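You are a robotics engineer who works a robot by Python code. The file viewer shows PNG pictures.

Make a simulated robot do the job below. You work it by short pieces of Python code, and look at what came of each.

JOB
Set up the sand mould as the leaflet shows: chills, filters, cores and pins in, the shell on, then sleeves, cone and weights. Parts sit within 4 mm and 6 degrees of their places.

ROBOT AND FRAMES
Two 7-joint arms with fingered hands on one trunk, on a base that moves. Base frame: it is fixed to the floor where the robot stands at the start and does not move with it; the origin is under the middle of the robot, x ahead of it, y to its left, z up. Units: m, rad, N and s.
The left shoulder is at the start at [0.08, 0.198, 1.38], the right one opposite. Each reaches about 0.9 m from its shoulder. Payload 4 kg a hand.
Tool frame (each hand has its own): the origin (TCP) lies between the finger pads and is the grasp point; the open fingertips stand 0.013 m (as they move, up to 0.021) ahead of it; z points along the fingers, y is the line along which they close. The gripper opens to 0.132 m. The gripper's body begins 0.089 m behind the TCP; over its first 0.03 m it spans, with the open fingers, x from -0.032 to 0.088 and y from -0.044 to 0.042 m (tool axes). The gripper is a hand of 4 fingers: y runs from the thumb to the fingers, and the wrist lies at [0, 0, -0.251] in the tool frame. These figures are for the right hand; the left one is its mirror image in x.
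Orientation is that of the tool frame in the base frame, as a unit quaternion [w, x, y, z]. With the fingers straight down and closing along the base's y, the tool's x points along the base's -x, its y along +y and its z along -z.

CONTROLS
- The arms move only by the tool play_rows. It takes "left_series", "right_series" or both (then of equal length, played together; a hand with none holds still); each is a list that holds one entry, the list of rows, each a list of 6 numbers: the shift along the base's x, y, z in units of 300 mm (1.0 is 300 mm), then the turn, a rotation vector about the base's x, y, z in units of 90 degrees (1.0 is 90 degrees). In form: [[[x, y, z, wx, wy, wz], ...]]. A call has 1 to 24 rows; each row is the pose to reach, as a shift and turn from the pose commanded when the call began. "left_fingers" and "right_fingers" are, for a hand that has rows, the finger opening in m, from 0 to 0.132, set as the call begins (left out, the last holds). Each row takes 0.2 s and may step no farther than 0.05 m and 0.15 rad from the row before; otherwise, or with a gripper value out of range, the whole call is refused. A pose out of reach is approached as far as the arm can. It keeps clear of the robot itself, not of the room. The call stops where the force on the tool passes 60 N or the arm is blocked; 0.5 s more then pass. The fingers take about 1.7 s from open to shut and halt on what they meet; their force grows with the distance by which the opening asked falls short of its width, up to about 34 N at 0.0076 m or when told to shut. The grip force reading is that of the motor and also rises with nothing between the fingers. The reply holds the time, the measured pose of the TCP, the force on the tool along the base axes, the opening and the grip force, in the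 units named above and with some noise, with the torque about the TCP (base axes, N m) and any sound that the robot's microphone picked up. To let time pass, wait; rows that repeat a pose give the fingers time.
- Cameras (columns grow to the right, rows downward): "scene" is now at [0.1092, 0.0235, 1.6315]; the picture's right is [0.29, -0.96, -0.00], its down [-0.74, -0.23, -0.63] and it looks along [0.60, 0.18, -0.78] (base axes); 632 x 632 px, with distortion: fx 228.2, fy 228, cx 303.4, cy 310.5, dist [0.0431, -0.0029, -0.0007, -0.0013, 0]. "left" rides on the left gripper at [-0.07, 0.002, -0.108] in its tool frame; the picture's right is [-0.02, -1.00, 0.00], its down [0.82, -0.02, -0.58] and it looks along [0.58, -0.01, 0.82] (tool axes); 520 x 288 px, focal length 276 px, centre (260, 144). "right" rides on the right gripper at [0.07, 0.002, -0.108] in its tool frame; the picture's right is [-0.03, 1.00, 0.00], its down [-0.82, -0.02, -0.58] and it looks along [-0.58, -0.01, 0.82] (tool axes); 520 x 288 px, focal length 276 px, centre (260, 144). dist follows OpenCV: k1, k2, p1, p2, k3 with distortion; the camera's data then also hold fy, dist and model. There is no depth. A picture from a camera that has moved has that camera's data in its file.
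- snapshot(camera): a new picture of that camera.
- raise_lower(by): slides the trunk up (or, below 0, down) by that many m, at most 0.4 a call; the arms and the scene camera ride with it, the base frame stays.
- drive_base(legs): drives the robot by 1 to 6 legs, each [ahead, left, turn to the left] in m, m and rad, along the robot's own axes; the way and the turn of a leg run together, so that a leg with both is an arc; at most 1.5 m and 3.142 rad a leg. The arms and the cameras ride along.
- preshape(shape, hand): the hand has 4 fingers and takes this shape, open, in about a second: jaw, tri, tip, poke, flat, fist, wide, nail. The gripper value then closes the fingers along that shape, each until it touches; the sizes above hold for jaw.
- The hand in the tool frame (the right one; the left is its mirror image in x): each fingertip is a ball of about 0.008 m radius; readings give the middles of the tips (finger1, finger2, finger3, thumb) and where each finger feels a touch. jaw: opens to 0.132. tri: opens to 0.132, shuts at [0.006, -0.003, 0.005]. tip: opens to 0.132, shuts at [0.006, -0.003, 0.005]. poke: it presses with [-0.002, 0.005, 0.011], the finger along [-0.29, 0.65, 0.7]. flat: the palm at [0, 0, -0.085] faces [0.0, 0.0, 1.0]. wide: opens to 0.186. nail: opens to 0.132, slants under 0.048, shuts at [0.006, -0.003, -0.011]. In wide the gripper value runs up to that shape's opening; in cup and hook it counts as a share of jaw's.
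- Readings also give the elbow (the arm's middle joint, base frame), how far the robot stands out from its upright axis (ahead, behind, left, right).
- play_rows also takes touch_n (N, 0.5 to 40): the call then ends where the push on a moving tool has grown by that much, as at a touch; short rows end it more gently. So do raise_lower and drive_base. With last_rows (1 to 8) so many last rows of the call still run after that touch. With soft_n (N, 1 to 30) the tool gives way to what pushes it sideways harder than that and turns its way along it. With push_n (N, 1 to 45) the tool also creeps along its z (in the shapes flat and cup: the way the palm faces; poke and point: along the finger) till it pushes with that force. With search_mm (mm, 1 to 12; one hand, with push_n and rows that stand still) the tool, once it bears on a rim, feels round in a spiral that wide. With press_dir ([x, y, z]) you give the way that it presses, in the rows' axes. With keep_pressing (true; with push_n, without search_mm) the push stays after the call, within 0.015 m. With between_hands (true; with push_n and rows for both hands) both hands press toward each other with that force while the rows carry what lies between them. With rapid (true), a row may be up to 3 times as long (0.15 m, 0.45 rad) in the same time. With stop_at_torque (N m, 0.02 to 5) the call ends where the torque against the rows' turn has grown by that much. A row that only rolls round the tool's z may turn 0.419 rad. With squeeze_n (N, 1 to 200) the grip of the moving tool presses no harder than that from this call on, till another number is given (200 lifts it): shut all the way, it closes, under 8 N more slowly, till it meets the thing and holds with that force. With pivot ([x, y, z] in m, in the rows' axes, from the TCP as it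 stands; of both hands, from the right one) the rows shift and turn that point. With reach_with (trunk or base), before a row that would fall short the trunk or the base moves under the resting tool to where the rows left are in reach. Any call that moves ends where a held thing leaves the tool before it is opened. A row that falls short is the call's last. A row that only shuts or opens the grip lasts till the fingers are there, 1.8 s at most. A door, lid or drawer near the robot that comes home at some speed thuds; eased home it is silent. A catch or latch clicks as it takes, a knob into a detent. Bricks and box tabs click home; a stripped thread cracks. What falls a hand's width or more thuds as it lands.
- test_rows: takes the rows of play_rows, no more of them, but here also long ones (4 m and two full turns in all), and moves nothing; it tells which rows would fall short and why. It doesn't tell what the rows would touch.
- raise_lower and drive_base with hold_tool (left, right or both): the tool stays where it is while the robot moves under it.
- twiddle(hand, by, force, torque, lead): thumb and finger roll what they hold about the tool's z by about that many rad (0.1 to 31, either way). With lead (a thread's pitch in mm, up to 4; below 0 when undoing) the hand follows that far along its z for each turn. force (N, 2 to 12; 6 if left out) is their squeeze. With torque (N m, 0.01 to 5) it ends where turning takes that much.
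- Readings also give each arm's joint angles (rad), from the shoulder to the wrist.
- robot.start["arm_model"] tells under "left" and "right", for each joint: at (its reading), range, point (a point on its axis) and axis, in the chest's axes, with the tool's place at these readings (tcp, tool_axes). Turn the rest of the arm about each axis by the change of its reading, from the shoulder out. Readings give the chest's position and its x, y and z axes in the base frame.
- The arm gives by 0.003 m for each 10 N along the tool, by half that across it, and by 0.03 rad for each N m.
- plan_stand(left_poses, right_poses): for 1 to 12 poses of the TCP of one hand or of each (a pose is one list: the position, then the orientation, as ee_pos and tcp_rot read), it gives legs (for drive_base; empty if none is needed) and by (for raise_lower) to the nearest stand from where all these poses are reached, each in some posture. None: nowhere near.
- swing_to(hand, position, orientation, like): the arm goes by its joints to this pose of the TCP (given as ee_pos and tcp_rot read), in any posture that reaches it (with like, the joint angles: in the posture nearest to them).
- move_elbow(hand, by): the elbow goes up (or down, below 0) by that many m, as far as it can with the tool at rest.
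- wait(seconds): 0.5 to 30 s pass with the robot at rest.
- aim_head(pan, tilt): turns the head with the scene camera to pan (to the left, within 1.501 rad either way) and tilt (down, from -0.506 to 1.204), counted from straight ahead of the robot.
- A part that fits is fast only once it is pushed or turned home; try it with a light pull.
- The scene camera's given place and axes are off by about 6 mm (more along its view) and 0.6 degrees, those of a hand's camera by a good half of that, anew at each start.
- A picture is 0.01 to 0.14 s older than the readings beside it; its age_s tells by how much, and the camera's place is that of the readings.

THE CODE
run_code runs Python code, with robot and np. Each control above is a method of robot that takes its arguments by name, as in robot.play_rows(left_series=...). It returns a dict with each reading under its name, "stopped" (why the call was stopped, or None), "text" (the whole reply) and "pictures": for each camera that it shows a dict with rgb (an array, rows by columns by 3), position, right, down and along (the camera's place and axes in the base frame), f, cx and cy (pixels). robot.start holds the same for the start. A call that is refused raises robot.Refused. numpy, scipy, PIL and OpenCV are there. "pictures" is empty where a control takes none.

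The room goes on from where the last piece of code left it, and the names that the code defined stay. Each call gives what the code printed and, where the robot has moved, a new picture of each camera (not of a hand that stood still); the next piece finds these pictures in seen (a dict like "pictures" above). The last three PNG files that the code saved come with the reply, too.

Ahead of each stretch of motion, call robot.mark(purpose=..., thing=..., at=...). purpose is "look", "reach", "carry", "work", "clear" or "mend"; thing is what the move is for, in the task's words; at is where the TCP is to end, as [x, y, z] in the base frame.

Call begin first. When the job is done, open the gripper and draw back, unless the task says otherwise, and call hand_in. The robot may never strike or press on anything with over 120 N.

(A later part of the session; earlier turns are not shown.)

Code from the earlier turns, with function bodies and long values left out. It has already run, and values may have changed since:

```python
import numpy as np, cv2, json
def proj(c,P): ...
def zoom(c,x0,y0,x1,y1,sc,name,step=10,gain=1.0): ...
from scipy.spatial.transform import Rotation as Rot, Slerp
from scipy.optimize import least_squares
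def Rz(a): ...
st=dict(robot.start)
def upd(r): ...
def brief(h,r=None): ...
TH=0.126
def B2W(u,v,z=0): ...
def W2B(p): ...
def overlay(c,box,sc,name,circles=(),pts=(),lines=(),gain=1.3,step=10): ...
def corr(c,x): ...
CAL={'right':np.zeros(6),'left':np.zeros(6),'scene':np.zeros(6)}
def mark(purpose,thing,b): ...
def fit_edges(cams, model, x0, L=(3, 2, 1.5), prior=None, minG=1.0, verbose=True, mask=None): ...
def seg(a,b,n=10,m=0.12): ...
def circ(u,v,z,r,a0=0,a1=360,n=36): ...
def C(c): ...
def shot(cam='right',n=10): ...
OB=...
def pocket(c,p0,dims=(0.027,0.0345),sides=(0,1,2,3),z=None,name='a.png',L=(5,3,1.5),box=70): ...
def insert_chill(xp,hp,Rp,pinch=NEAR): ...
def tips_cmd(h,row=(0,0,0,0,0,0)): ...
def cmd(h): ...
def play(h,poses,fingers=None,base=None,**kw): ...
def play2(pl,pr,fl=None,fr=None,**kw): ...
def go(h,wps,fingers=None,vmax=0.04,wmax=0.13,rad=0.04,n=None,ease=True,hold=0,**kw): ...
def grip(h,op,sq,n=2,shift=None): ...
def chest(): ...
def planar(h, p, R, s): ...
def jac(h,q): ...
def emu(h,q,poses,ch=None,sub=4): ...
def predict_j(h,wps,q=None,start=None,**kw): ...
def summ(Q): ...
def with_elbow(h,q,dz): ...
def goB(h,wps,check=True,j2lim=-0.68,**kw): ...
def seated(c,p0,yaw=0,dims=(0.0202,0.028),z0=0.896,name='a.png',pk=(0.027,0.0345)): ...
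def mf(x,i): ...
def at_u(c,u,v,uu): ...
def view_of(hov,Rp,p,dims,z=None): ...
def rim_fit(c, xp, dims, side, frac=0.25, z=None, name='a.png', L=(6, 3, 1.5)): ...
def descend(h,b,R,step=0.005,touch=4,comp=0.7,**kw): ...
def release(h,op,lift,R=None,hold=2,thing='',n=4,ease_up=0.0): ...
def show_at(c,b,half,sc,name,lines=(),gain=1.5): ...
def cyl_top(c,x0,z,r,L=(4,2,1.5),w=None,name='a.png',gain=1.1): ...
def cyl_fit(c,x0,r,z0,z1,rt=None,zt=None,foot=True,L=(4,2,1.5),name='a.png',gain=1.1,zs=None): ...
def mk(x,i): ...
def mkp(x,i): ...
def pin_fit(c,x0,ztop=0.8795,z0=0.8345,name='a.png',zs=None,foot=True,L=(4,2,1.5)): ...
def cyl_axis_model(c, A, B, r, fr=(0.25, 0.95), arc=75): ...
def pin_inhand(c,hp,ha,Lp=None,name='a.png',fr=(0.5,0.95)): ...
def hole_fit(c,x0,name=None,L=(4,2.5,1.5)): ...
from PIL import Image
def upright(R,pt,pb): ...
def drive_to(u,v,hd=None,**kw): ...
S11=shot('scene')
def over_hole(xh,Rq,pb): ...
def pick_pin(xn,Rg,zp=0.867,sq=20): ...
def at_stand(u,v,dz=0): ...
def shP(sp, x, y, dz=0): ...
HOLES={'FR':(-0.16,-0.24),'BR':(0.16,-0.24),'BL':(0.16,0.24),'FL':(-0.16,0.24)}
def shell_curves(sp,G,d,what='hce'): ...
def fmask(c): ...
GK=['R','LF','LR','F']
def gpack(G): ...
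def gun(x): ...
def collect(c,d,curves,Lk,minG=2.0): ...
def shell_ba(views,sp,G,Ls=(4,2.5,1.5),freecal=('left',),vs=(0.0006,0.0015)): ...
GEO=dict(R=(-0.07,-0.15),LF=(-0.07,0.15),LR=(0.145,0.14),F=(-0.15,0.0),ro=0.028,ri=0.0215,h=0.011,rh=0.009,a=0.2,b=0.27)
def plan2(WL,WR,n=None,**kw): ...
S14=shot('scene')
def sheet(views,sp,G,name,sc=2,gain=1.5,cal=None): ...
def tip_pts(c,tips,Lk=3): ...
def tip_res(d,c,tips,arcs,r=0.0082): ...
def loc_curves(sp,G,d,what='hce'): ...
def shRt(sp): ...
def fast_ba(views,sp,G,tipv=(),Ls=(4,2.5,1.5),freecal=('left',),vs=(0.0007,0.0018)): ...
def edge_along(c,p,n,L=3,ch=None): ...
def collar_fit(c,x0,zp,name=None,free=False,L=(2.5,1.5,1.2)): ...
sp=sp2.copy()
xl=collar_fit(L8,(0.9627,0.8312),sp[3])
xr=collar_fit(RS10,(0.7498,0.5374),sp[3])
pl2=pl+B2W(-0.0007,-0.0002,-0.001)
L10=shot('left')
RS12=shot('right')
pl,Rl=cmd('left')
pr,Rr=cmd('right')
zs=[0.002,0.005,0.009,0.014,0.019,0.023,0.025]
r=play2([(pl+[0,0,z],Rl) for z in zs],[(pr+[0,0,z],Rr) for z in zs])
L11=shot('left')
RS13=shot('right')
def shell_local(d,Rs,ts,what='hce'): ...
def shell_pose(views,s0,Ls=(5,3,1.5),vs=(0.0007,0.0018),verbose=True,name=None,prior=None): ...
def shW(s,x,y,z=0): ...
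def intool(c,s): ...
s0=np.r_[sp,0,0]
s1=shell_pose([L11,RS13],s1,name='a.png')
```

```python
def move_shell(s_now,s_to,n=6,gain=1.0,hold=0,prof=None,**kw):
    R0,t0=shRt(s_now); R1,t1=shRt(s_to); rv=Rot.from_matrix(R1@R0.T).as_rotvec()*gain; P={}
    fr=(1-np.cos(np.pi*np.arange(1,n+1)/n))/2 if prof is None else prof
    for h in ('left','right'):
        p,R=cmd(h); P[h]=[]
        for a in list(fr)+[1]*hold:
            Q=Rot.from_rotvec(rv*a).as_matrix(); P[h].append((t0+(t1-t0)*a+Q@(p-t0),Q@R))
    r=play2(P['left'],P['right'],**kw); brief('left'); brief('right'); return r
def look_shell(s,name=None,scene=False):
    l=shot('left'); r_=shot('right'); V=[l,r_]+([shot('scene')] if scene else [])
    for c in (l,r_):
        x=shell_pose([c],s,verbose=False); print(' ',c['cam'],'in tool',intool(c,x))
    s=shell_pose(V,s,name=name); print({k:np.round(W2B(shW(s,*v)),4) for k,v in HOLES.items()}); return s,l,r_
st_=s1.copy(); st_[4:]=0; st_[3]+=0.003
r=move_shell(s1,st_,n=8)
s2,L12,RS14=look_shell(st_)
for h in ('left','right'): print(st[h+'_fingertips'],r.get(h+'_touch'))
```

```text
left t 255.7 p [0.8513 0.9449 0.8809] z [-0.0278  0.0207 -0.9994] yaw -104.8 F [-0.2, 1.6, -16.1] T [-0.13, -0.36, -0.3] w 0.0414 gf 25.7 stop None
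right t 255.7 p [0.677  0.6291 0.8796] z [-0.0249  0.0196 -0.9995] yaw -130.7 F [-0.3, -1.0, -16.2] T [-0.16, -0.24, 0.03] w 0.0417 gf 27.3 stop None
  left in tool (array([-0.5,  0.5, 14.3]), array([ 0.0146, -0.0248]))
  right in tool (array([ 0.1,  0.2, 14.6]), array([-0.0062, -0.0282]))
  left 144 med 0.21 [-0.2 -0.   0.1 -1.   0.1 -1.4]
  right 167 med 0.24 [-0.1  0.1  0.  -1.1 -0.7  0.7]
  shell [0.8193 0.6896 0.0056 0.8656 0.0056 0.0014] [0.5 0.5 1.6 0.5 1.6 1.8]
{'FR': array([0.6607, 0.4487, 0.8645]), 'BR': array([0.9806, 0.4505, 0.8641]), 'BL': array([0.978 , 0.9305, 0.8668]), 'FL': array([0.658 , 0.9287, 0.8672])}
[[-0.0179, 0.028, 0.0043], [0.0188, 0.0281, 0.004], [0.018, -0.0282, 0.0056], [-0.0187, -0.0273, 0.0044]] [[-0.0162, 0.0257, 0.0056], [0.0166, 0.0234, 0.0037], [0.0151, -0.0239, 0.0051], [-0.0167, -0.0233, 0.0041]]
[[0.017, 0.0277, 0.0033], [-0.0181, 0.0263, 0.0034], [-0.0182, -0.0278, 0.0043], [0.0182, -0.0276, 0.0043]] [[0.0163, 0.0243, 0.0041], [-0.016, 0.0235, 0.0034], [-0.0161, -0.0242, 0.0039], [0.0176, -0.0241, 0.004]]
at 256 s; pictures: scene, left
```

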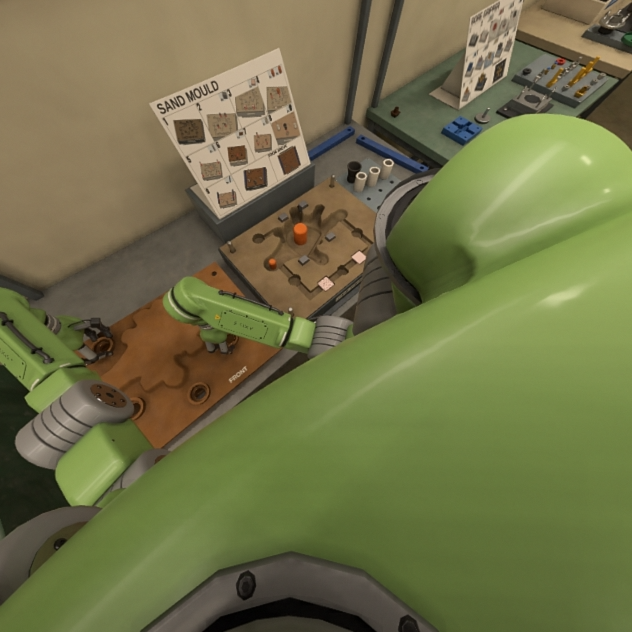

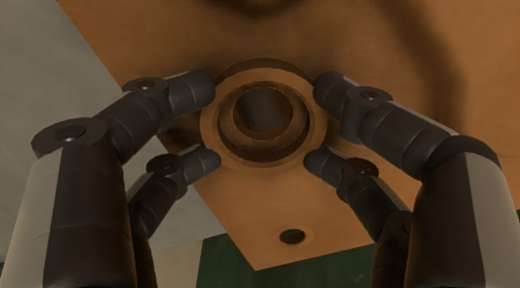

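```python
r=upd(robot.raise_lower(by=0.098)); brief('left'); brief('right'); print(r['stopped'],st['trunk travel left (down, up)'])
s3=s2.copy(); s3[3]+=0.098
s3,L13,RS15=look_shell(s3,name='a.png')
```

```text
left t 257.5 p [0.8531 0.9447 0.9787] z [-0.0281  0.0204 -0.9994] yaw -104.8 F [-0.3, 0.0, -15.5] T [-0.16, -0.3, -0.33] w 0.0414 gf 25.7 stop None
right t 257.5 p [0.6771 0.6273 0.9761] z [-0.0333  0.0214 -0.9992] yaw -130.8 F [1.2, 0.5, -17.6] T [-0.21, -0.32, 0.2] w 0.0417 gf 27.3 stop None
None [-0.838, 0.002]
  left in tool (array([-0.5,  0.5, 14.3]), array([ 0.0163, -0.023 ]))
  right in tool (array([ 0.2,  0.1, 14.7]), array([-0.0068, -0.0332]))
  left 142 med 0.23 [ 0.4 -0.9  0.  -0.7  1.  -0.2]
  right 177 med 0.24 [ 0.  -0.4 -0.9  0.5  0.   1.3]
  shell [0.8202 0.6886 0.0065 0.9628 0.0057 0.0018] [0.5 0.5 1.5 0.5 1.5 1.7]
{'FR': array([0.6618, 0.4476, 0.9617]), 'BR': array([0.9818, 0.4497, 0.9611]), 'BL': array([0.9786, 0.9297, 0.9639]), 'FL': array([0.6586, 0.9276, 0.9644])}
at 257 s; pictures: scene, right, left, a.png
```

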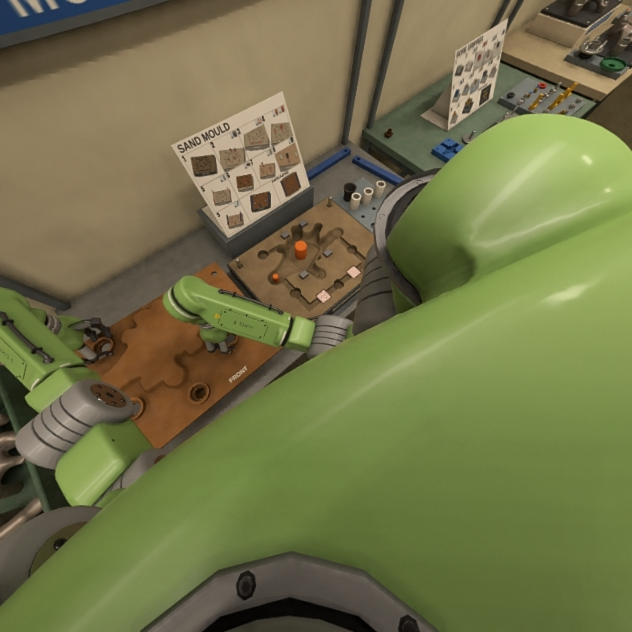

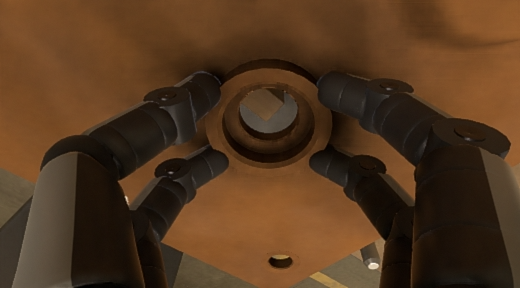

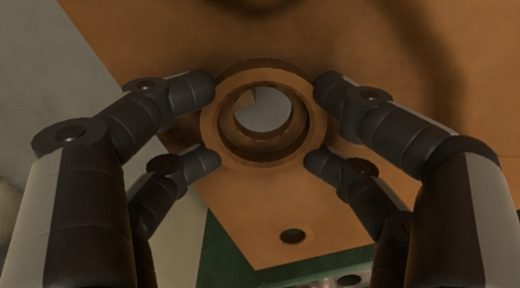

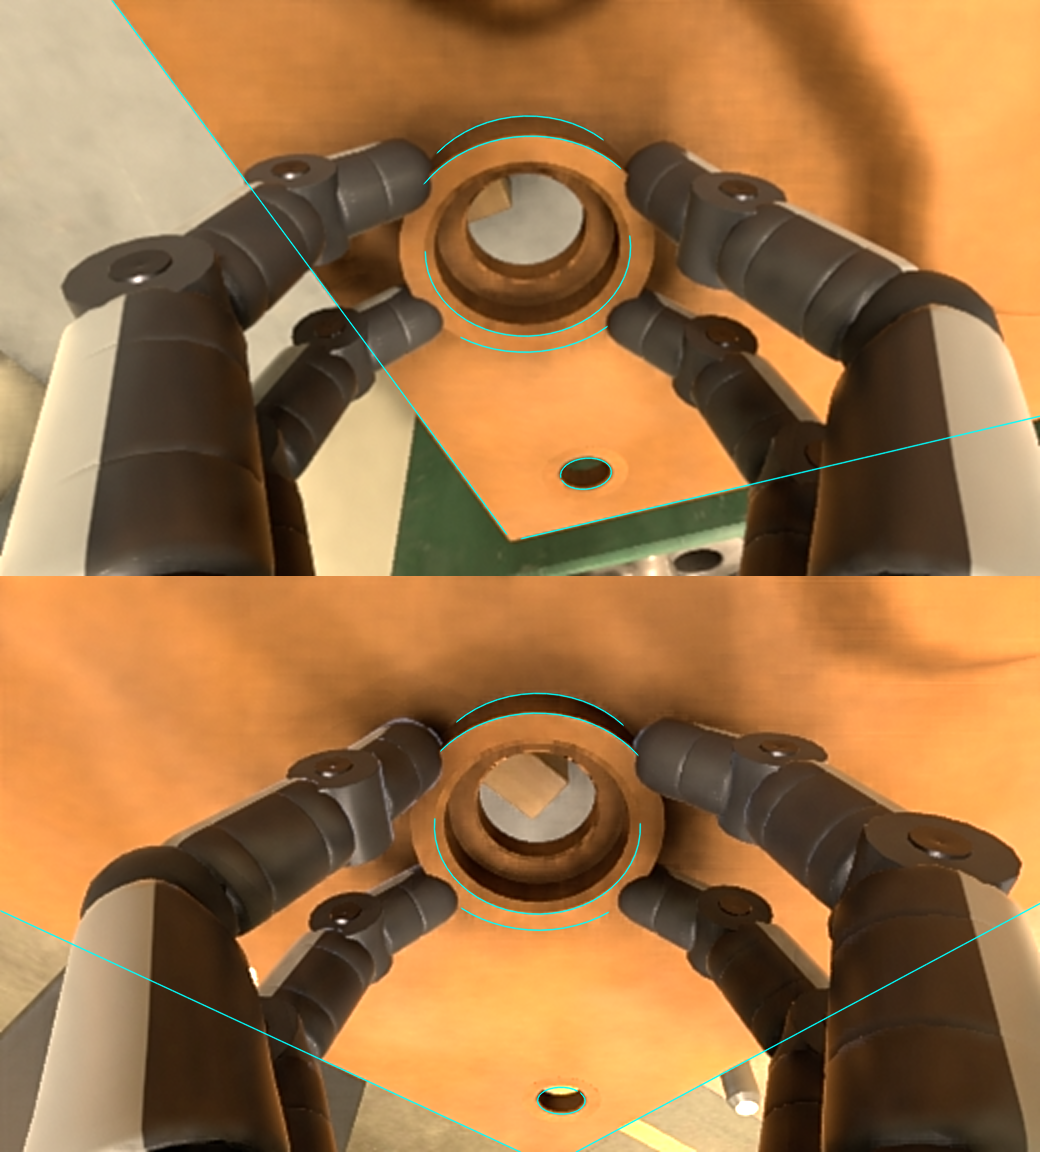

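```python
d=C(RS15); print('FL pin top predicted',proj(d,B2W(0.6816,0.347,0.9305))); 
x=fit_edges([d],lambda x,i:[circ(x[0],x[1],0.9305,0.0049,n=24)],[0.6816,0.347],L=(4,2,1.5)); print('FL pin seen',x)
PINS={'FR':(0.6865,-0.1336),'BR':(1.006,-0.1305),'BL':(1.0012,0.3492),'FL':(0.6816,0.347)}
pc=np.mean(list(PINS.values()),0); pyaw=0.010; print(pc)
x,y,hh=st['robot x, y, heading']; rb=W2B(np.array([x,y,0]))[:2]; dy=pyaw-s3[2]
rel=Rz(dy)[:2,:2]@(s3[:2]-rb); tgt=pc-rel; print(tgt,hh+dy)
r=drive_to(tgt[0],tgt[1],hh+dy); brief('left'); brief('right')
x,y,h2=st['robot x, y, heading']; rb2=W2B(np.array([x,y,0]))[:2]
s4=s3.copy(); s4[:2]=rb2+Rz(h2-hh)[:2,:2]@(s3[:2]-rb); s4[2]+=h2-hh
s4,L14,RS16=look_shell(s4,name='a.png')
```

```text
FL pin top predicted [[372.1467 264.8554]]
  n 24 med|res| 0.13 out 0
FL pin seen [0.6813 0.3453]
[0.8438 0.108 ]
[ 0.4013 -0.0573] 0.11945565626878418
  robot bench [ 0.4087 -0.0573] heading 0.126 stop None
left t 261.6 p [0.9511 0.3751 0.9783] z [-0.0272  0.0213 -0.9994] yaw -104.5 F [-1.6, -0.6, -15.4] T [-0.14, -0.27, -0.33] w 0.0415 gf 25.9 stop None
right t 261.6 p [0.7766 0.0558 0.9772] z [-0.0346  0.0224 -0.9991] yaw -130.6 F [0.7, 0.2, -17.1] T [-0.2, -0.27, 0.14] w 0.0417 gf 27.0 stop None
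  left in tool (array([-0.3,  0.6, 14.5]), array([ 0.0099, -0.0259]))
  right in tool (array([ 4.2,  1.3, 14.1]), array([ 0.0021, -0.0244]))
  left 174 med 0.23 [-0.8  0.5  0.2 -0.   0.8 -0.4]
  right 183 med 0.51 [-0.5  0.6  0.6 -0.   0.5  0.1]
  shell [0.8482 0.1111 0.0101 0.9642 0.0059 0.0071] [0.5 0.5 1.5 0.5 1.5 1.7]
{'FR': array([ 0.6906, -0.1305,  0.9639]), 'BR': array([ 1.0106, -0.1273,  0.9617]), 'BL': array([1.0057, 0.3527, 0.9645]), 'FL': array([0.6858, 0.3495, 0.9667])}
at 262 s; pictures: scene, right, left, a.png
```

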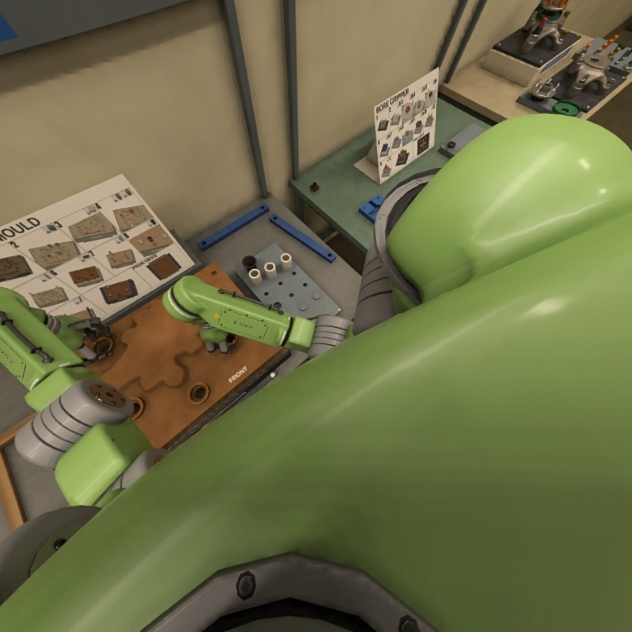

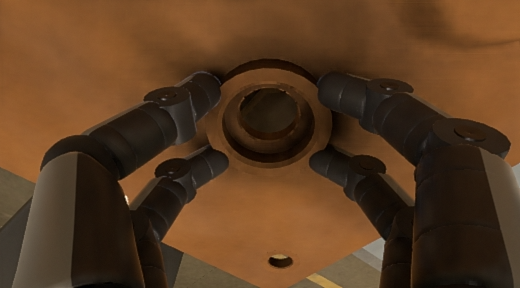

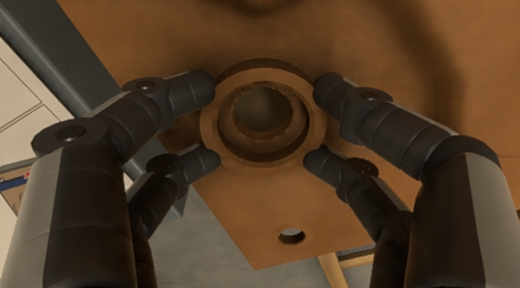

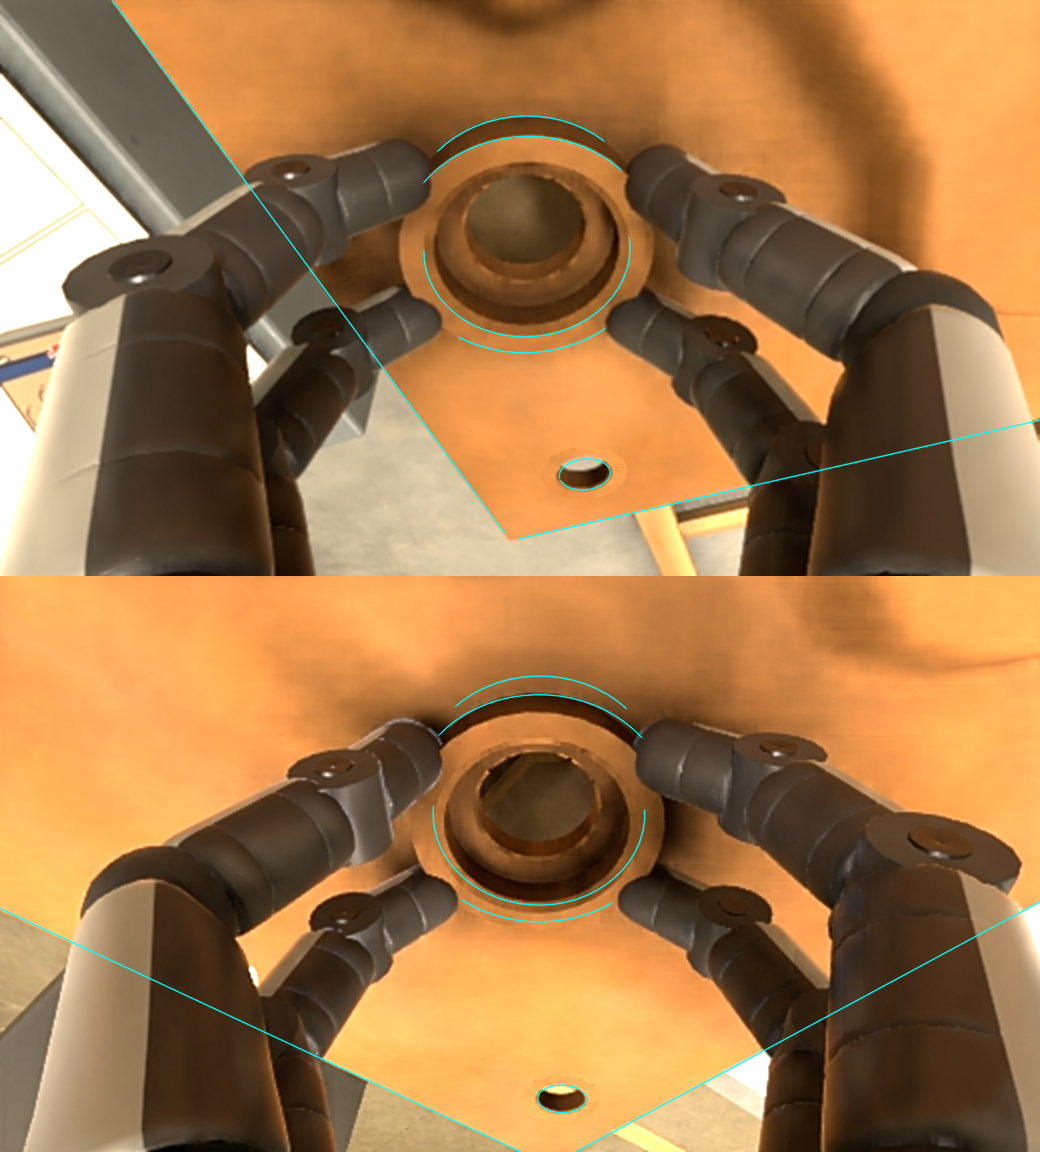

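```python
def carry_est(s,c0,c1):
    Rs,ts=shRt(s); out=[]
    for a,b in zip(c0,c1):
        Q=b['tR']@a['tR'].T; out.append((Q@Rs,b['tp']+Q@(ts-a['tp'])))
    pl=c1[0]['tp']+c1[0]['tR']@c0[0]['tR'].T@(shW(s,*GEO['LR'])-c0[0]['tp']); pr=c1[1]['tp']+c1[1]['tR']@c0[1]['tR'].T@(shW(s,*GEO['R'])-c0[1]['tp'])
    n=out[0][0][:,2]+out[1][0][:,2]; n/=np.linalg.norm(n)
    dl=np.r_[np.array(GEO['LR'])-GEO['R'],0]; Rm=Rot.align_vectors([(pl-pr)/np.linalg.norm(pl-pr),n],[dl/np.linalg.norm(dl),[0,0,1]],weights=[100,1])[0].as_matrix()
    t=(pl+pr)/2-Rm@np.r_[(np.array(GEO['LR'])+GEO['R'])/2,0]; ya=np.arctan2(Rm[1,0]-Rm[0,1],Rm[0,0]+Rm[1,1]); rv=Rot.from_matrix(Rz(ya).T@Rm).as_rotvec(); b=W2B(t)
    return np.array([b[0],b[1],ya-TH,b[2],rv[0],rv[1]])
s4=carry_est(s3,(L13,RS15),(L14,RS16)); print(s4)
s4,L14,RS16=look_shell(s4,name='a.png')
S16=shot('scene')
def ring_fit(c,x0,z,r,L=(2,1.5)):
    d=C(c); return fit_edges([d],lambda x,i:[circ(x[0],x[1],z,r,0,345,24)],x0,L=L,verbose=False)
for k in ('s1','s2','s3'):
    print(k,np.round(OB[k][1:3],4),[np.round(ring_fit(c,OB[k][1:3],0.896,0.0135),4) for c in (S11,S14,S16)])
zoom(S16,130,300,330,470,5,'b.png',gain=1.6)
```

```text
[0.8465 0.11   0.0124 0.9632 0.0027 0.0047]
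  left in tool (array([-0.4,  0.7, 14.4]), array([ 0.0106, -0.0264]))
  right in tool (array([ 0.2,  0.2, 14.8]), array([-0.0083, -0.0329]))
  left 181 med 0.18 [ 0.4 -1.  -0.7 -0.3  1.1 -0.6]
  right 187 med 0.22 [-0.2 -1.  -0.8  0.1 -0.1  1.3]
  shell [0.8465 0.1099 0.0107 0.9633 0.0072 0.0037] [0.5 0.5 1.5 0.5 1.5 1.7]
{'FR': array([ 0.6891, -0.1318,  0.9621]), 'BR': array([ 1.009 , -0.1284,  0.961 ]), 'BL': array([1.0039, 0.3516, 0.9644]), 'FL': array([0.6839, 0.3482, 0.9656])}
s1 [ 0.9392 -0.3858] [array([ 0.9281, -0.3881]), array([ 0.9385, -0.3834]), array([ 0.9395, -0.3859])]
s2 [ 0.946 -0.312] [array([ 0.9447, -0.3078]), array([ 0.945 , -0.3098]), array([ 0.9462, -0.3122])]
s3 [ 0.961  -0.2497] [array([ 0.9595, -0.249 ]), array([ 0.9589, -0.2473]), array([ 0.96  , -0.2498])]
at 262 s; pictures: a.png, b.png
```

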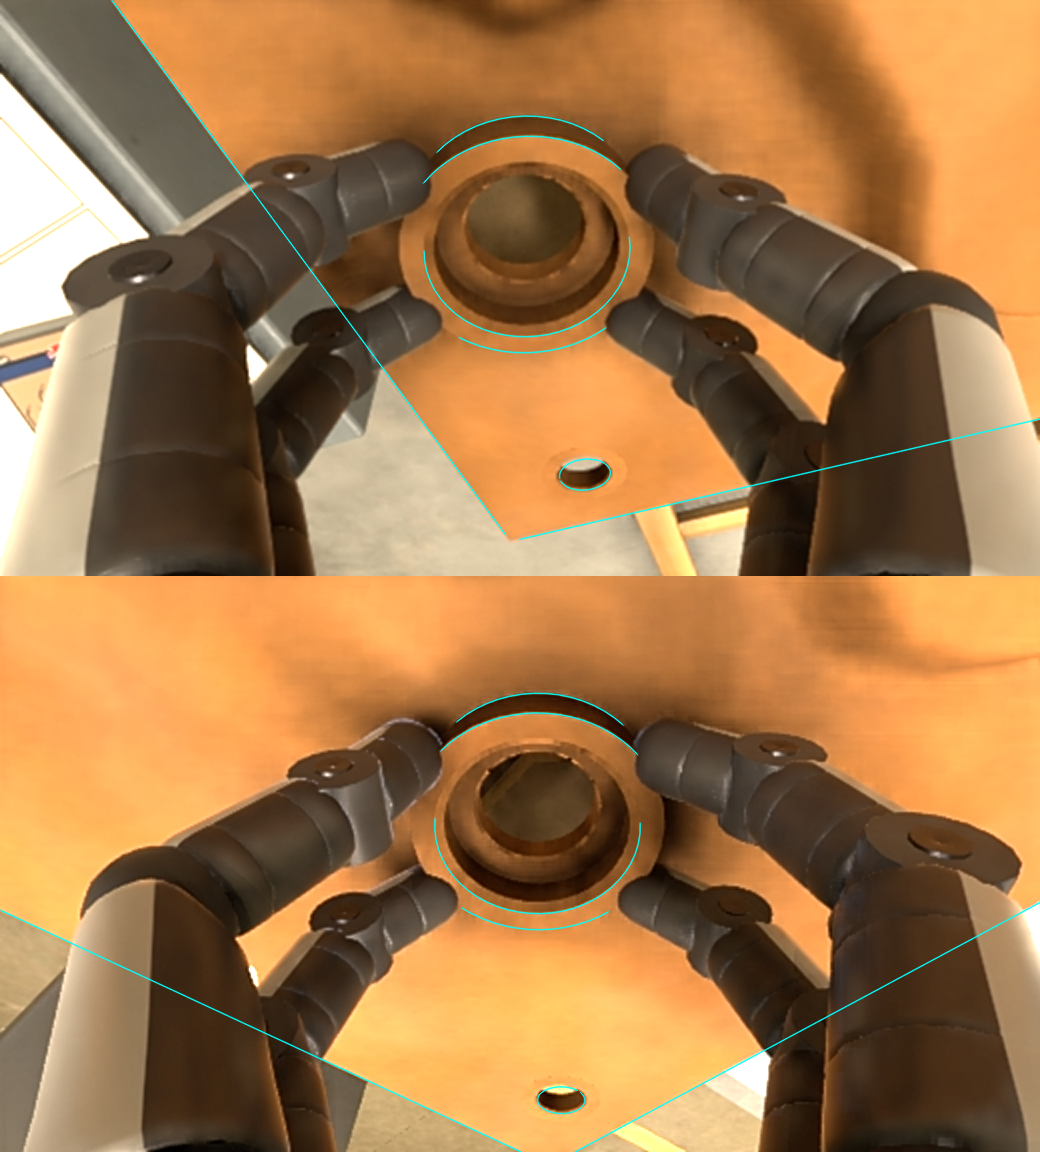

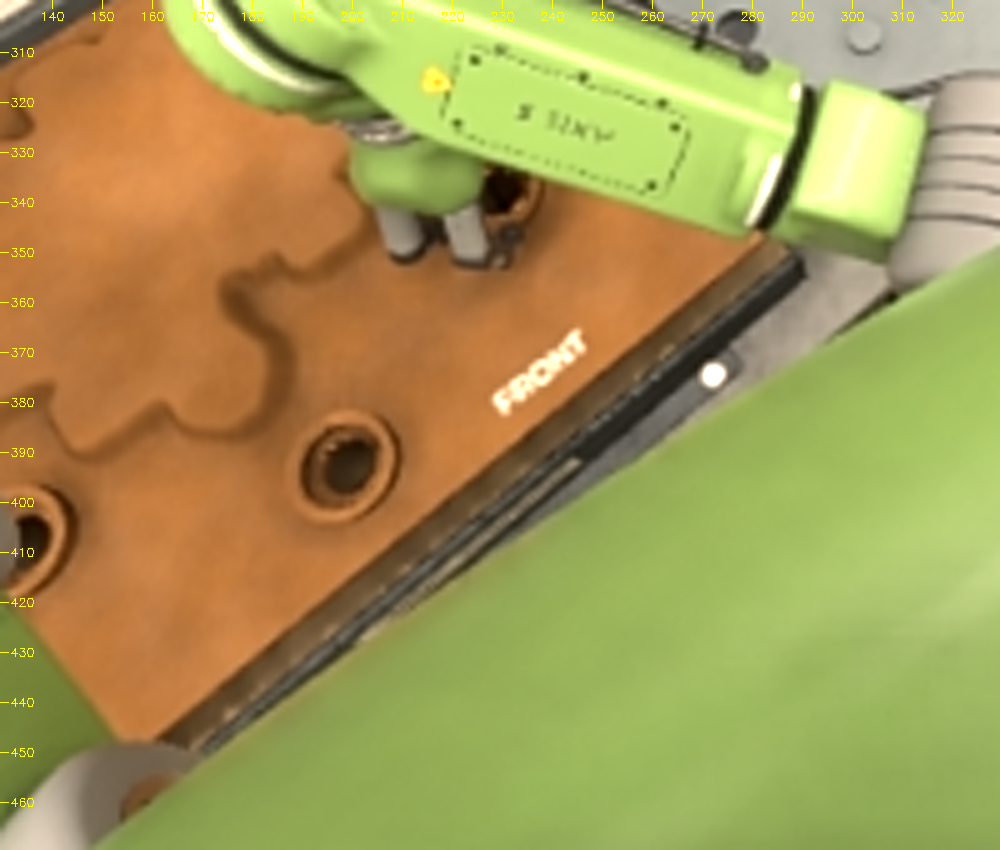

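```python
stg=np.array([pc[0],pc[1],0.010,0.9445,0,0])
r=move_shell(s4,stg,n=7,hold=1)
l,r_=shot('left'),shot('right'); s5=carry_est(s4,(L14,RS16),(l,r_)); print(s5)
s5,L15,RS17=look_shell(s5,name='a.png')
print({k:np.round((W2B(shW(s5,*v))[:2]-PINS[k])*1000,1) for k,v in HOLES.items()})
```

```text
left t 264.4 p [0.9467 0.3728 0.9606] z [-0.0204  0.0131 -0.9997] yaw -104.3 F [0.9, 0.8, -15.7] T [-0.15, -0.33, -0.25] w 0.0414 gf 25.4 stop None
right t 264.4 p [0.7749 0.0536 0.9593] z [-0.0271  0.0138 -0.9995] yaw -130.6 F [-0.7, -1.4, -16.5] T [-0.13, -0.29, 0.25] w 0.0417 gf 27.2 stop None
[ 0.8432  0.1077  0.0172  0.9451  0.0016 -0.005 ]
  left in tool (array([-0.2,  0.7, 14.7]), array([ 0.0098, -0.0271]))
  right in tool (array([ 0.2,  0.2, 14.9]), array([-0.0119, -0.0329]))
  left 175 med 0.17 [-0.1 -0.8 -0.4 -0.9  0.8 -0.7]
  right 178 med 0.21 [-0.5 -0.5 -0.6 -0.4  0.1  0.8]
  shell [ 0.8432  0.1079  0.0152  0.9449 -0.0007 -0.0053] [0.5 0.5 1.6 0.5 1.5 1.6]
{'FR': array([ 0.6869, -0.1346,  0.9442]), 'BR': array([ 1.0069, -0.1297,  0.9459]), 'BL': array([0.9995, 0.3503, 0.9456]), 'FL': array([0.6796, 0.3454, 0.9439])}
{'FR': array([ 0.4, -1. ]), 'BR': array([0.9, 0.8]), 'BL': array([-1.7,  1.1]), 'FL': array([-2. , -1.6])}
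at 264 s; pictures: scene, right, left, a.png
```

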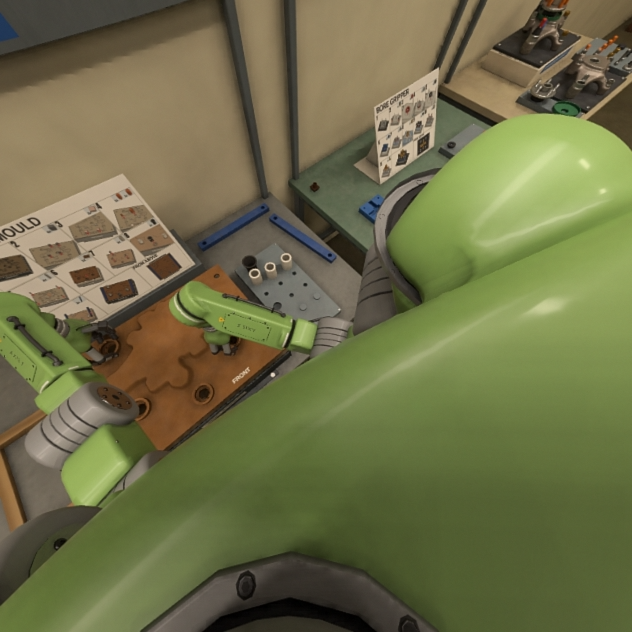

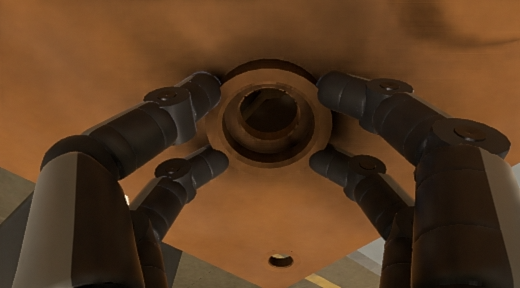

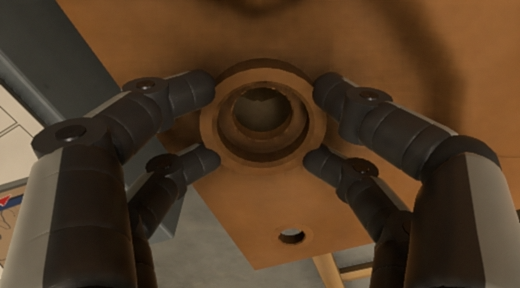

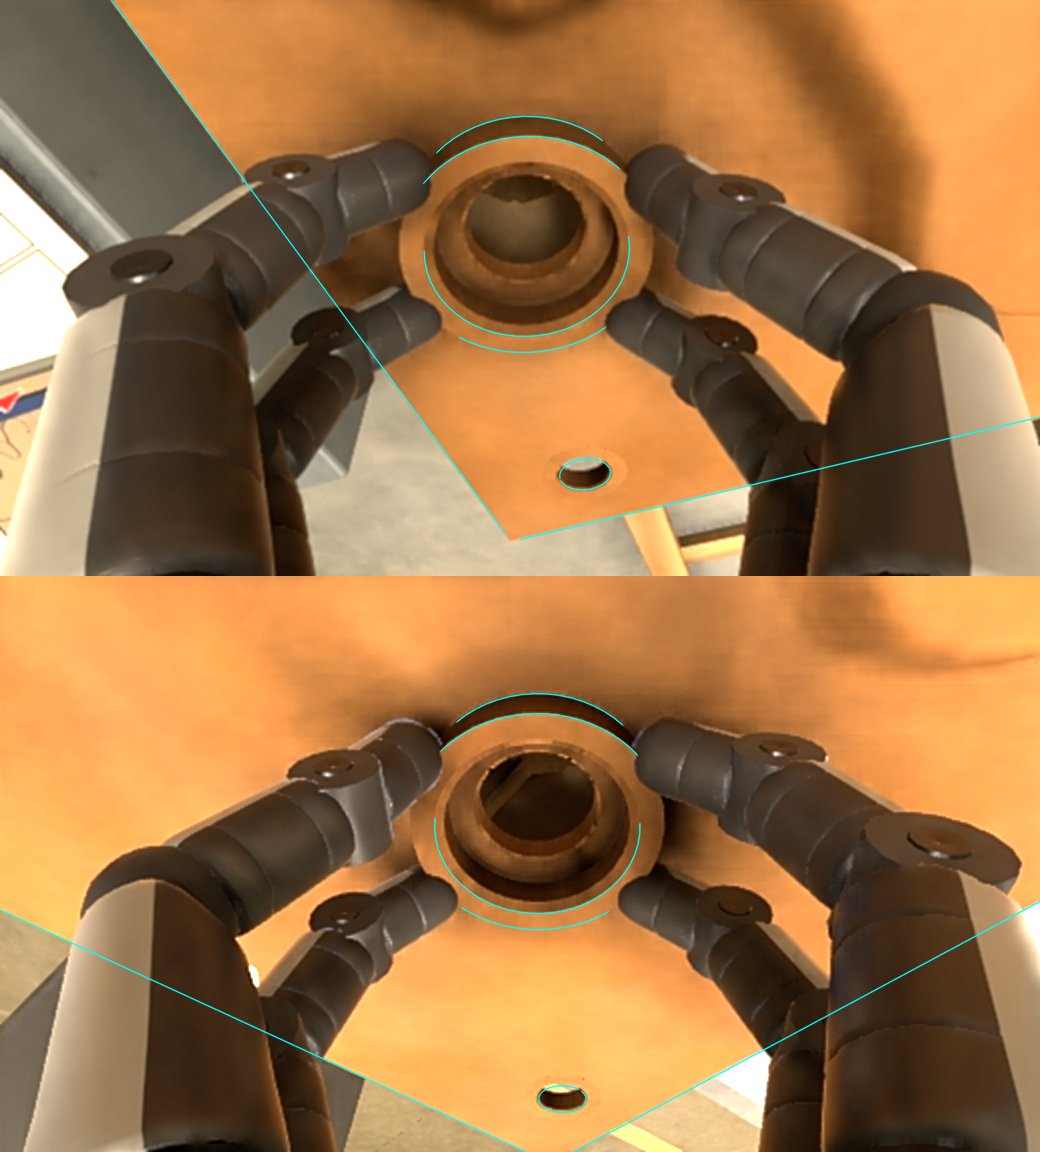

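```python
R0,t0=shRt(s5); P={}
for h in ('left','right'):
    p,R=cmd(h); P[h]=[]
    for a,dz in ((0.6,0.001),(1,0.003),(1,0.006),(1,0.009),(1,0.012),(1,0.015),(1,0.018),(1,0.020)):
        Q=Rz(-0.004*a); P[h].append((t0+B2W(0.0005,0.0001,0)*a+Q@(p-t0)-[0,0,dz],Q@R))
r=play2(P['left'],P['right'],touch_n=6); brief('left'); brief('right')
l,r_=shot('left'),shot('right'); s6=carry_est(s5,(L15,RS17),(l,r_)); print(s6)
s6,L16,RS18=look_shell(s6,name='a.png')
print({k:np.round((W2B(shW(s6,*v))[:2]-PINS[k])*1000,1) for k,v in HOLES.items()})
```

```text
left t 266.5 p [0.9481 0.373  0.941 ] z [-0.0205  0.0148 -0.9997] yaw -104.3 F [0.7, 2.7, -15.6] T [-0.13, -0.3, -0.29] w 0.0414 gf 25.6 stop None
right t 266.5 p [0.7747 0.0545 0.94  ] z [-0.0276  0.014  -0.9995] yaw -130.7 F [-0.9, -2.9, -16.9] T [-0.18, -0.26, 0.16] w 0.042 gf 27.0 stop None
[ 0.8439  0.1085  0.0105  0.9255 -0.0009 -0.0043]
  left in tool (array([-0.2,  0.7, 14.7]), array([ 0.0093, -0.028 ]))
  right in tool (array([ 0.1,  0.2, 14.9]), array([-0.0114, -0.0335]))
  left 176 med 0.14 [ 0.  -0.8 -0.4 -0.3  0.1  0.1]
  right 179 med 0.21 [-0.4 -0.6 -0.5 -0.   0.4 -0.2]
  shell [ 0.844   0.1084  0.0109  0.9254 -0.0006 -0.0055] [0.5 0.5 1.6 0.5 1.5 1.7]
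{'FR': array([ 0.6866, -0.1333,  0.9247]), 'BR': array([ 1.0066, -0.1298,  0.9265]), 'BL': array([1.0013, 0.3501, 0.9262]), 'FL': array([0.6814, 0.3467, 0.9244])}
{'FR': array([0.1, 0.3]), 'BR': array([0.6, 0.7]), 'BL': array([0.1, 0.9]), 'FL': array([-0.2, -0.3])}
at 267 s; pictures: scene, right, left, a.png
```

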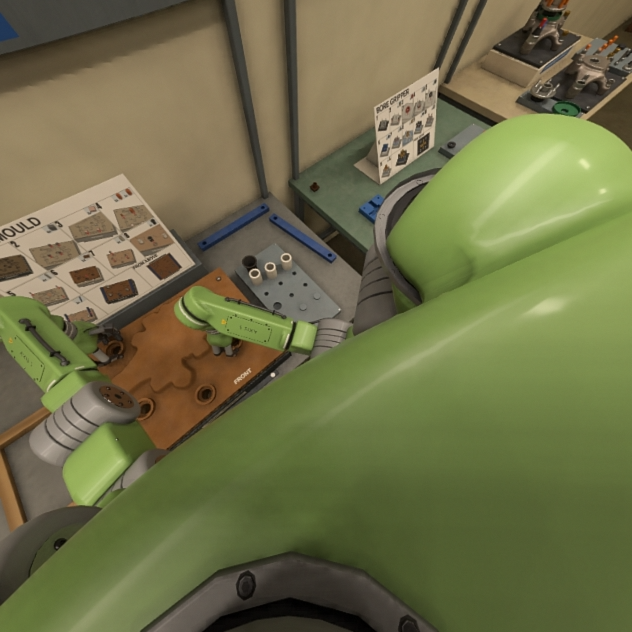

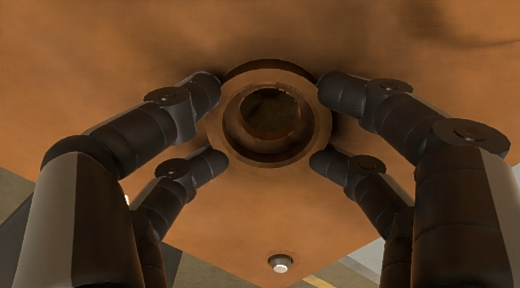

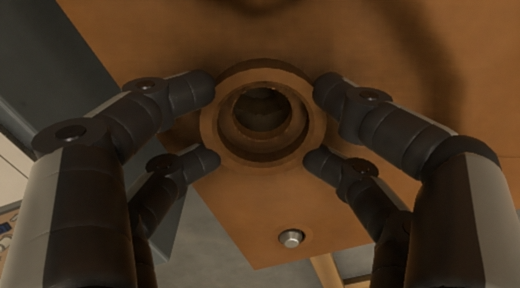

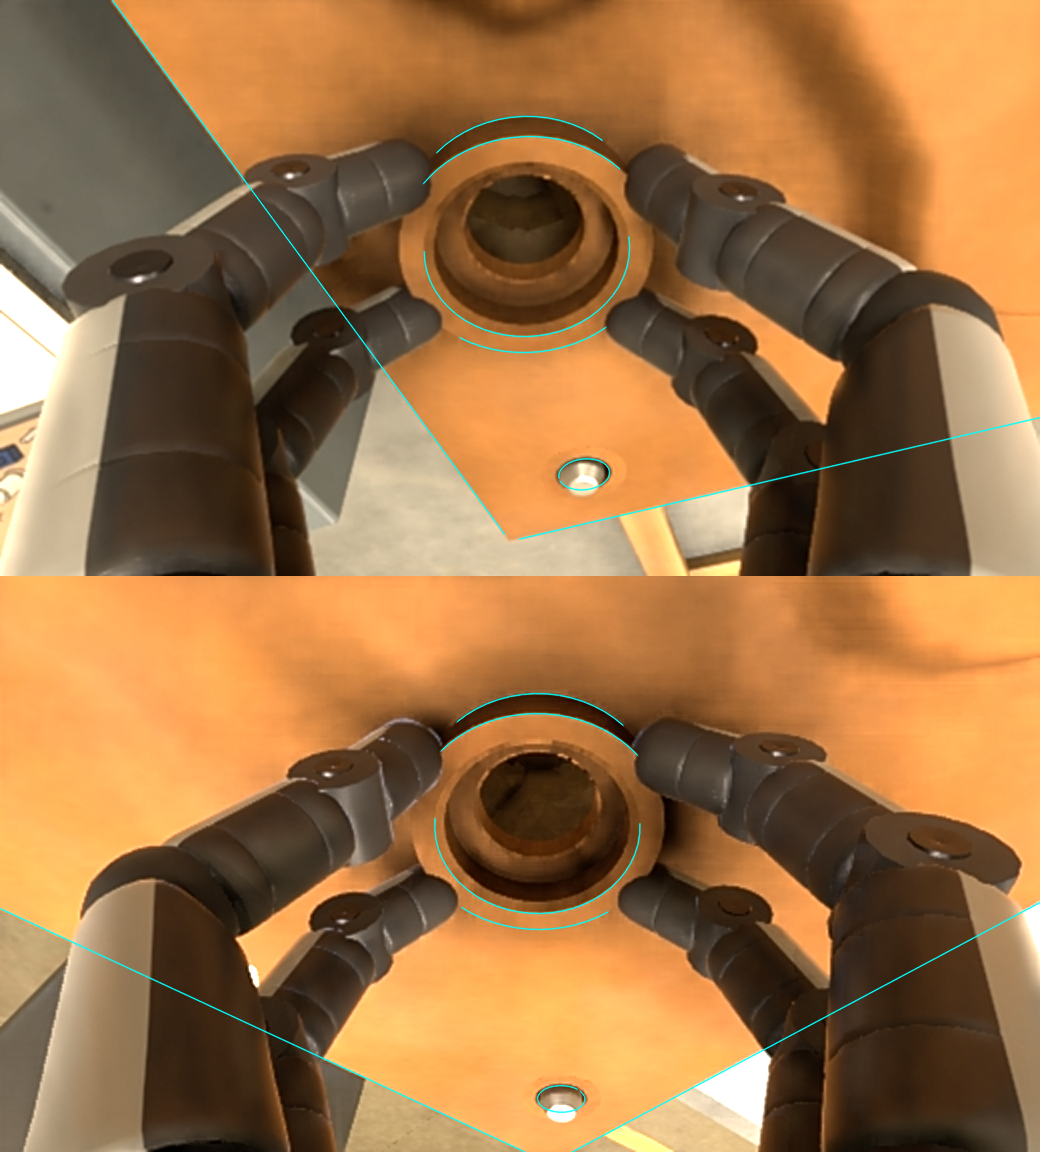

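```python
r=upd(robot.raise_lower(by=-0.038,touch_n=12)); brief('left'); brief('right'); print(r['stopped'],st['trunk travel left (down, up)'])
l,r_=shot('left'),shot('right'); s7=carry_est(s6,(L16,RS18),(l,r_)); print(s7)
s7,L17,RS19=look_shell(s7,name='a.png')
print({k:np.round((W2B(shW(s7,*v))[:2]-PINS[k])*1000,1) for k,v in HOLES.items()})
```

```text
left t 269.2 p [0.9473 0.3728 0.9167] z [-0.0262  0.0229 -0.9994] yaw -105.8 F [0.1, 0.2, 0.1] T [0.01, -0.01, -0.01] w 0.0175 gf 23.7 stop the force on the tool passed its limit at 105 N (the readings are from after the stop); the commanded pose is now the measured one
right t 269.2 p [0.772  0.0553 0.9171] z [-0.0301  0.0213 -0.9994] yaw -129.2 F [-0.5, 0.7, 0.6] T [-0.03, 0.04, -0.02] w 0.0158 gf 24.5 stop the force on the tool passed its limit at 105 N (the readings are from after the stop); the commanded pose is now the measured one
the force on the tool passed its limit at 105 N (the readings are from after the stop); the commanded pose is now the measured one [-0.806, 0.034]
[0.8422 0.1093 0.005  0.9021 0.0006 0.0027]
  left in tool (array([-0.8,  1.2, 16.3]), array([ 0.0133, -0.0429]))
  right in tool (array([ 0.9,  0.1, 13.5]), array([-0.02  , -0.0385]))
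  left 147 med 0.86 [ 0.  -0.2 -0.1  0.3  0.  -0.8]
  right 152 med 0.75 [-0.1 -0.2 -0.2  0.2 -0.8  0.2]
  shell [ 0.8423  0.1083  0.0064  0.902  -0.0004  0.0011] [0.5 0.5 1.8 0.6 1.8 1.9]
{'FR': array([ 0.6838, -0.1327,  0.9023]), 'BR': array([ 1.0038, -0.1306,  0.902 ]), 'BL': array([1.0007, 0.3494, 0.9018]), 'FL': array([0.6807, 0.3473, 0.9021])}
{'FR': array([-2.7,  0.9]), 'BR': array([-2.2, -0.1]), 'BL': array([-0.5,  0.2]), 'FL': array([-0.9,  0.3])}
at 269 s; hardest force stop 105 N; pictures: scene, right, left, a.png
```

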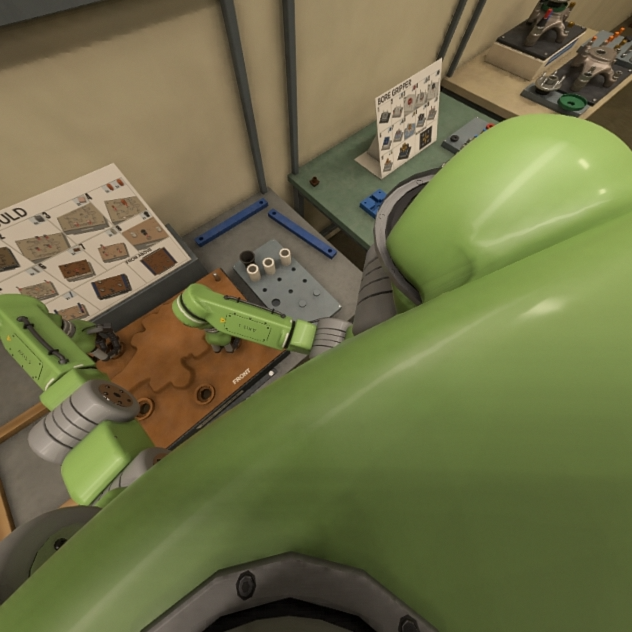

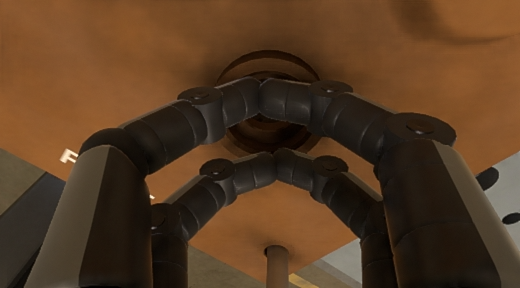

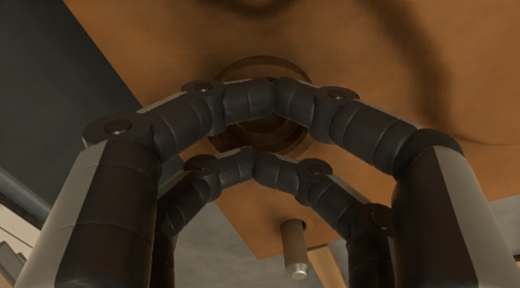

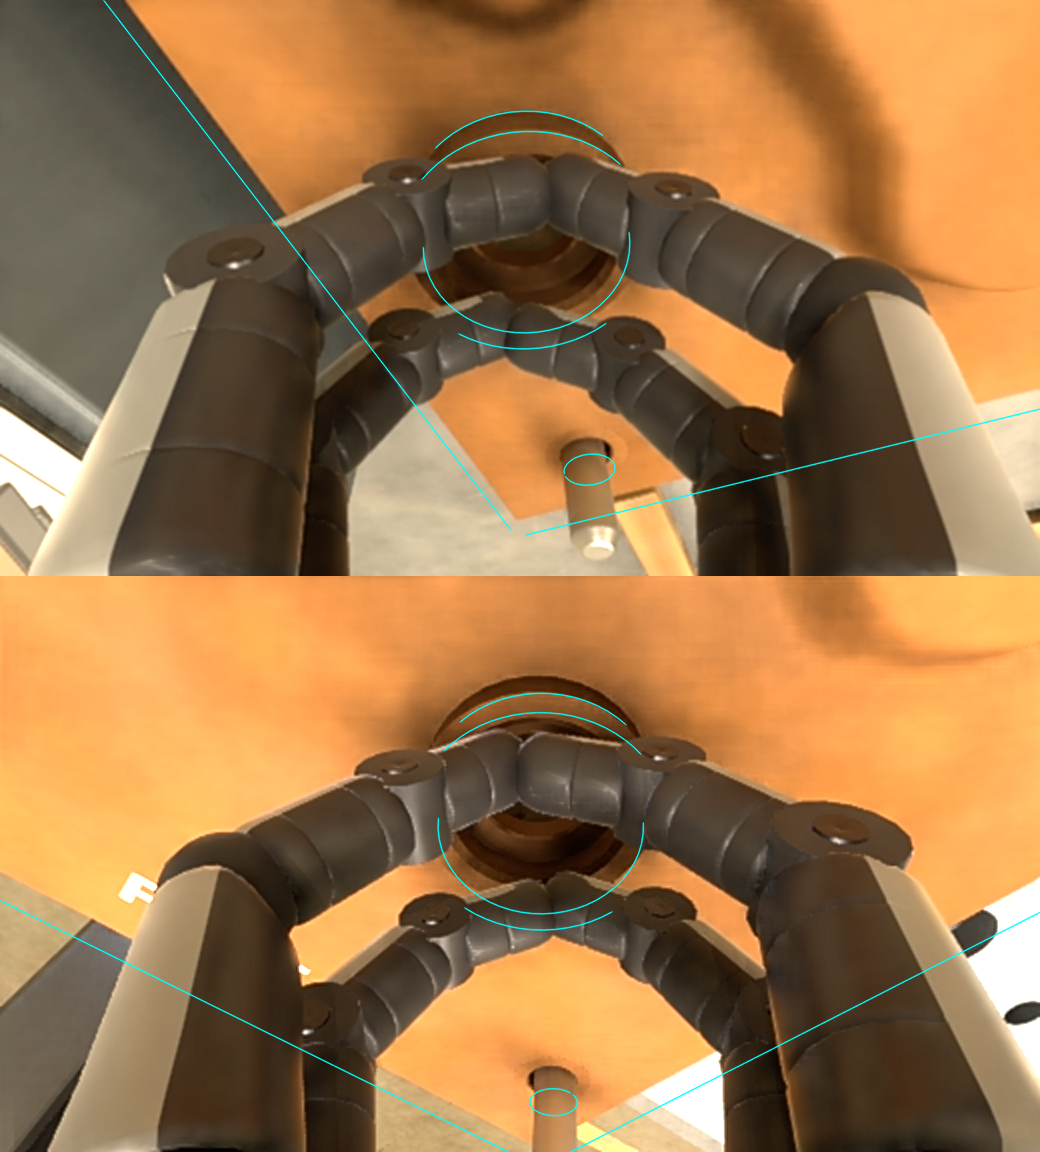

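```python
print(r['text'][-900:])
s8=np.array([0.8438,0.108,0.010,0.8925,0,0])
def shell_pose_e(views,s0,name):
    global shell_local
    old=shell_local
    def sl(d,Rs,ts,what='e'):
        o=old(d,Rs,ts,what); return o[4:] if d['cam']!='scene' else o[4:]
    shell_local=sl
    try: return shell_pose(views,s0,Ls=(7,4,2,1.5),name=name)
    finally: shell_local=old
S17=shot('scene')
s8=shell_pose_e([L17,RS19,S17],s8,'a.png')
print({k:np.round(W2B(shW(s8,*v)),4) for k,v in HOLES.items()})
zoom(S17,30,240,330,480,4,'b.png',gain=1.5)
```

```text
167]
right_tcp_rot: [-0.017, 0.903, 0.428, -0.009]
right_force: [-0.5, 0.7, 0.6]
right_ft_torque: [-0.03, 0.04, -0.02]
right_gripper_width: 0.0158
right_finger_force: 24.5
right_shape: jaw
right_fingertips: [[0.0181, 0.0022, -0.0031], [-0.0173, 0.0071, 0.0003], [-0.0186, -0.003, -0.0035], [0.0177, -0.0079, -0.0001]]
right_joint angles: [-0.616, -0.466, 1.094, 1.178, 2.349, 2.283, -2.534]
right_elbow: [0.5543, -0.1559, 1.1304]
trunk travel left (down, up): [-0.806, 0.034]
robot x, y, heading: [0.4126, -0.0056, 0.126]
stands out: [0.641, 0.275, 0.36, 0.321]
chest position: [0.4129, -0.0054, 1.3971]
chest axes: [[0.9921, 0.1255, -0.0017], [-0.1255, 0.9921, -0.001], [0.0016, 0.0012, 1.0]]
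head pan, tilt: [-0.7, 1.19]
stops so far: 2, the hardest at 105 N
stopped: the force on the tool passed its limit at 105 N (the readings are from after the stop); the commanded pose is now the measured one
  left 124 med 0.49 [ 0.1  0.3  1.  -0.  -0.3 -0.4]
  right 142 med 0.26 [ 0.4  1.  -0.1  0.7 -1.   0.2]
  scene 96 med 0.33 [-0.2 -0.   0.2  0.9 -1.3 -0.7]
  shell [ 0.8423  0.1089  0.0071  0.8948 -0.0006 -0.0002] [0.5 0.5 1.6 0.5 1.6 1.7]
{'FR': array([ 0.684 , -0.1322,  0.8949]), 'BR': array([ 1.004 , -0.1299,  0.895 ]), 'BL': array([1.0006, 0.3501, 0.8947]), 'FL': array([0.6806, 0.3478, 0.8946])}
at 269 s; pictures: a.png, b.png
```

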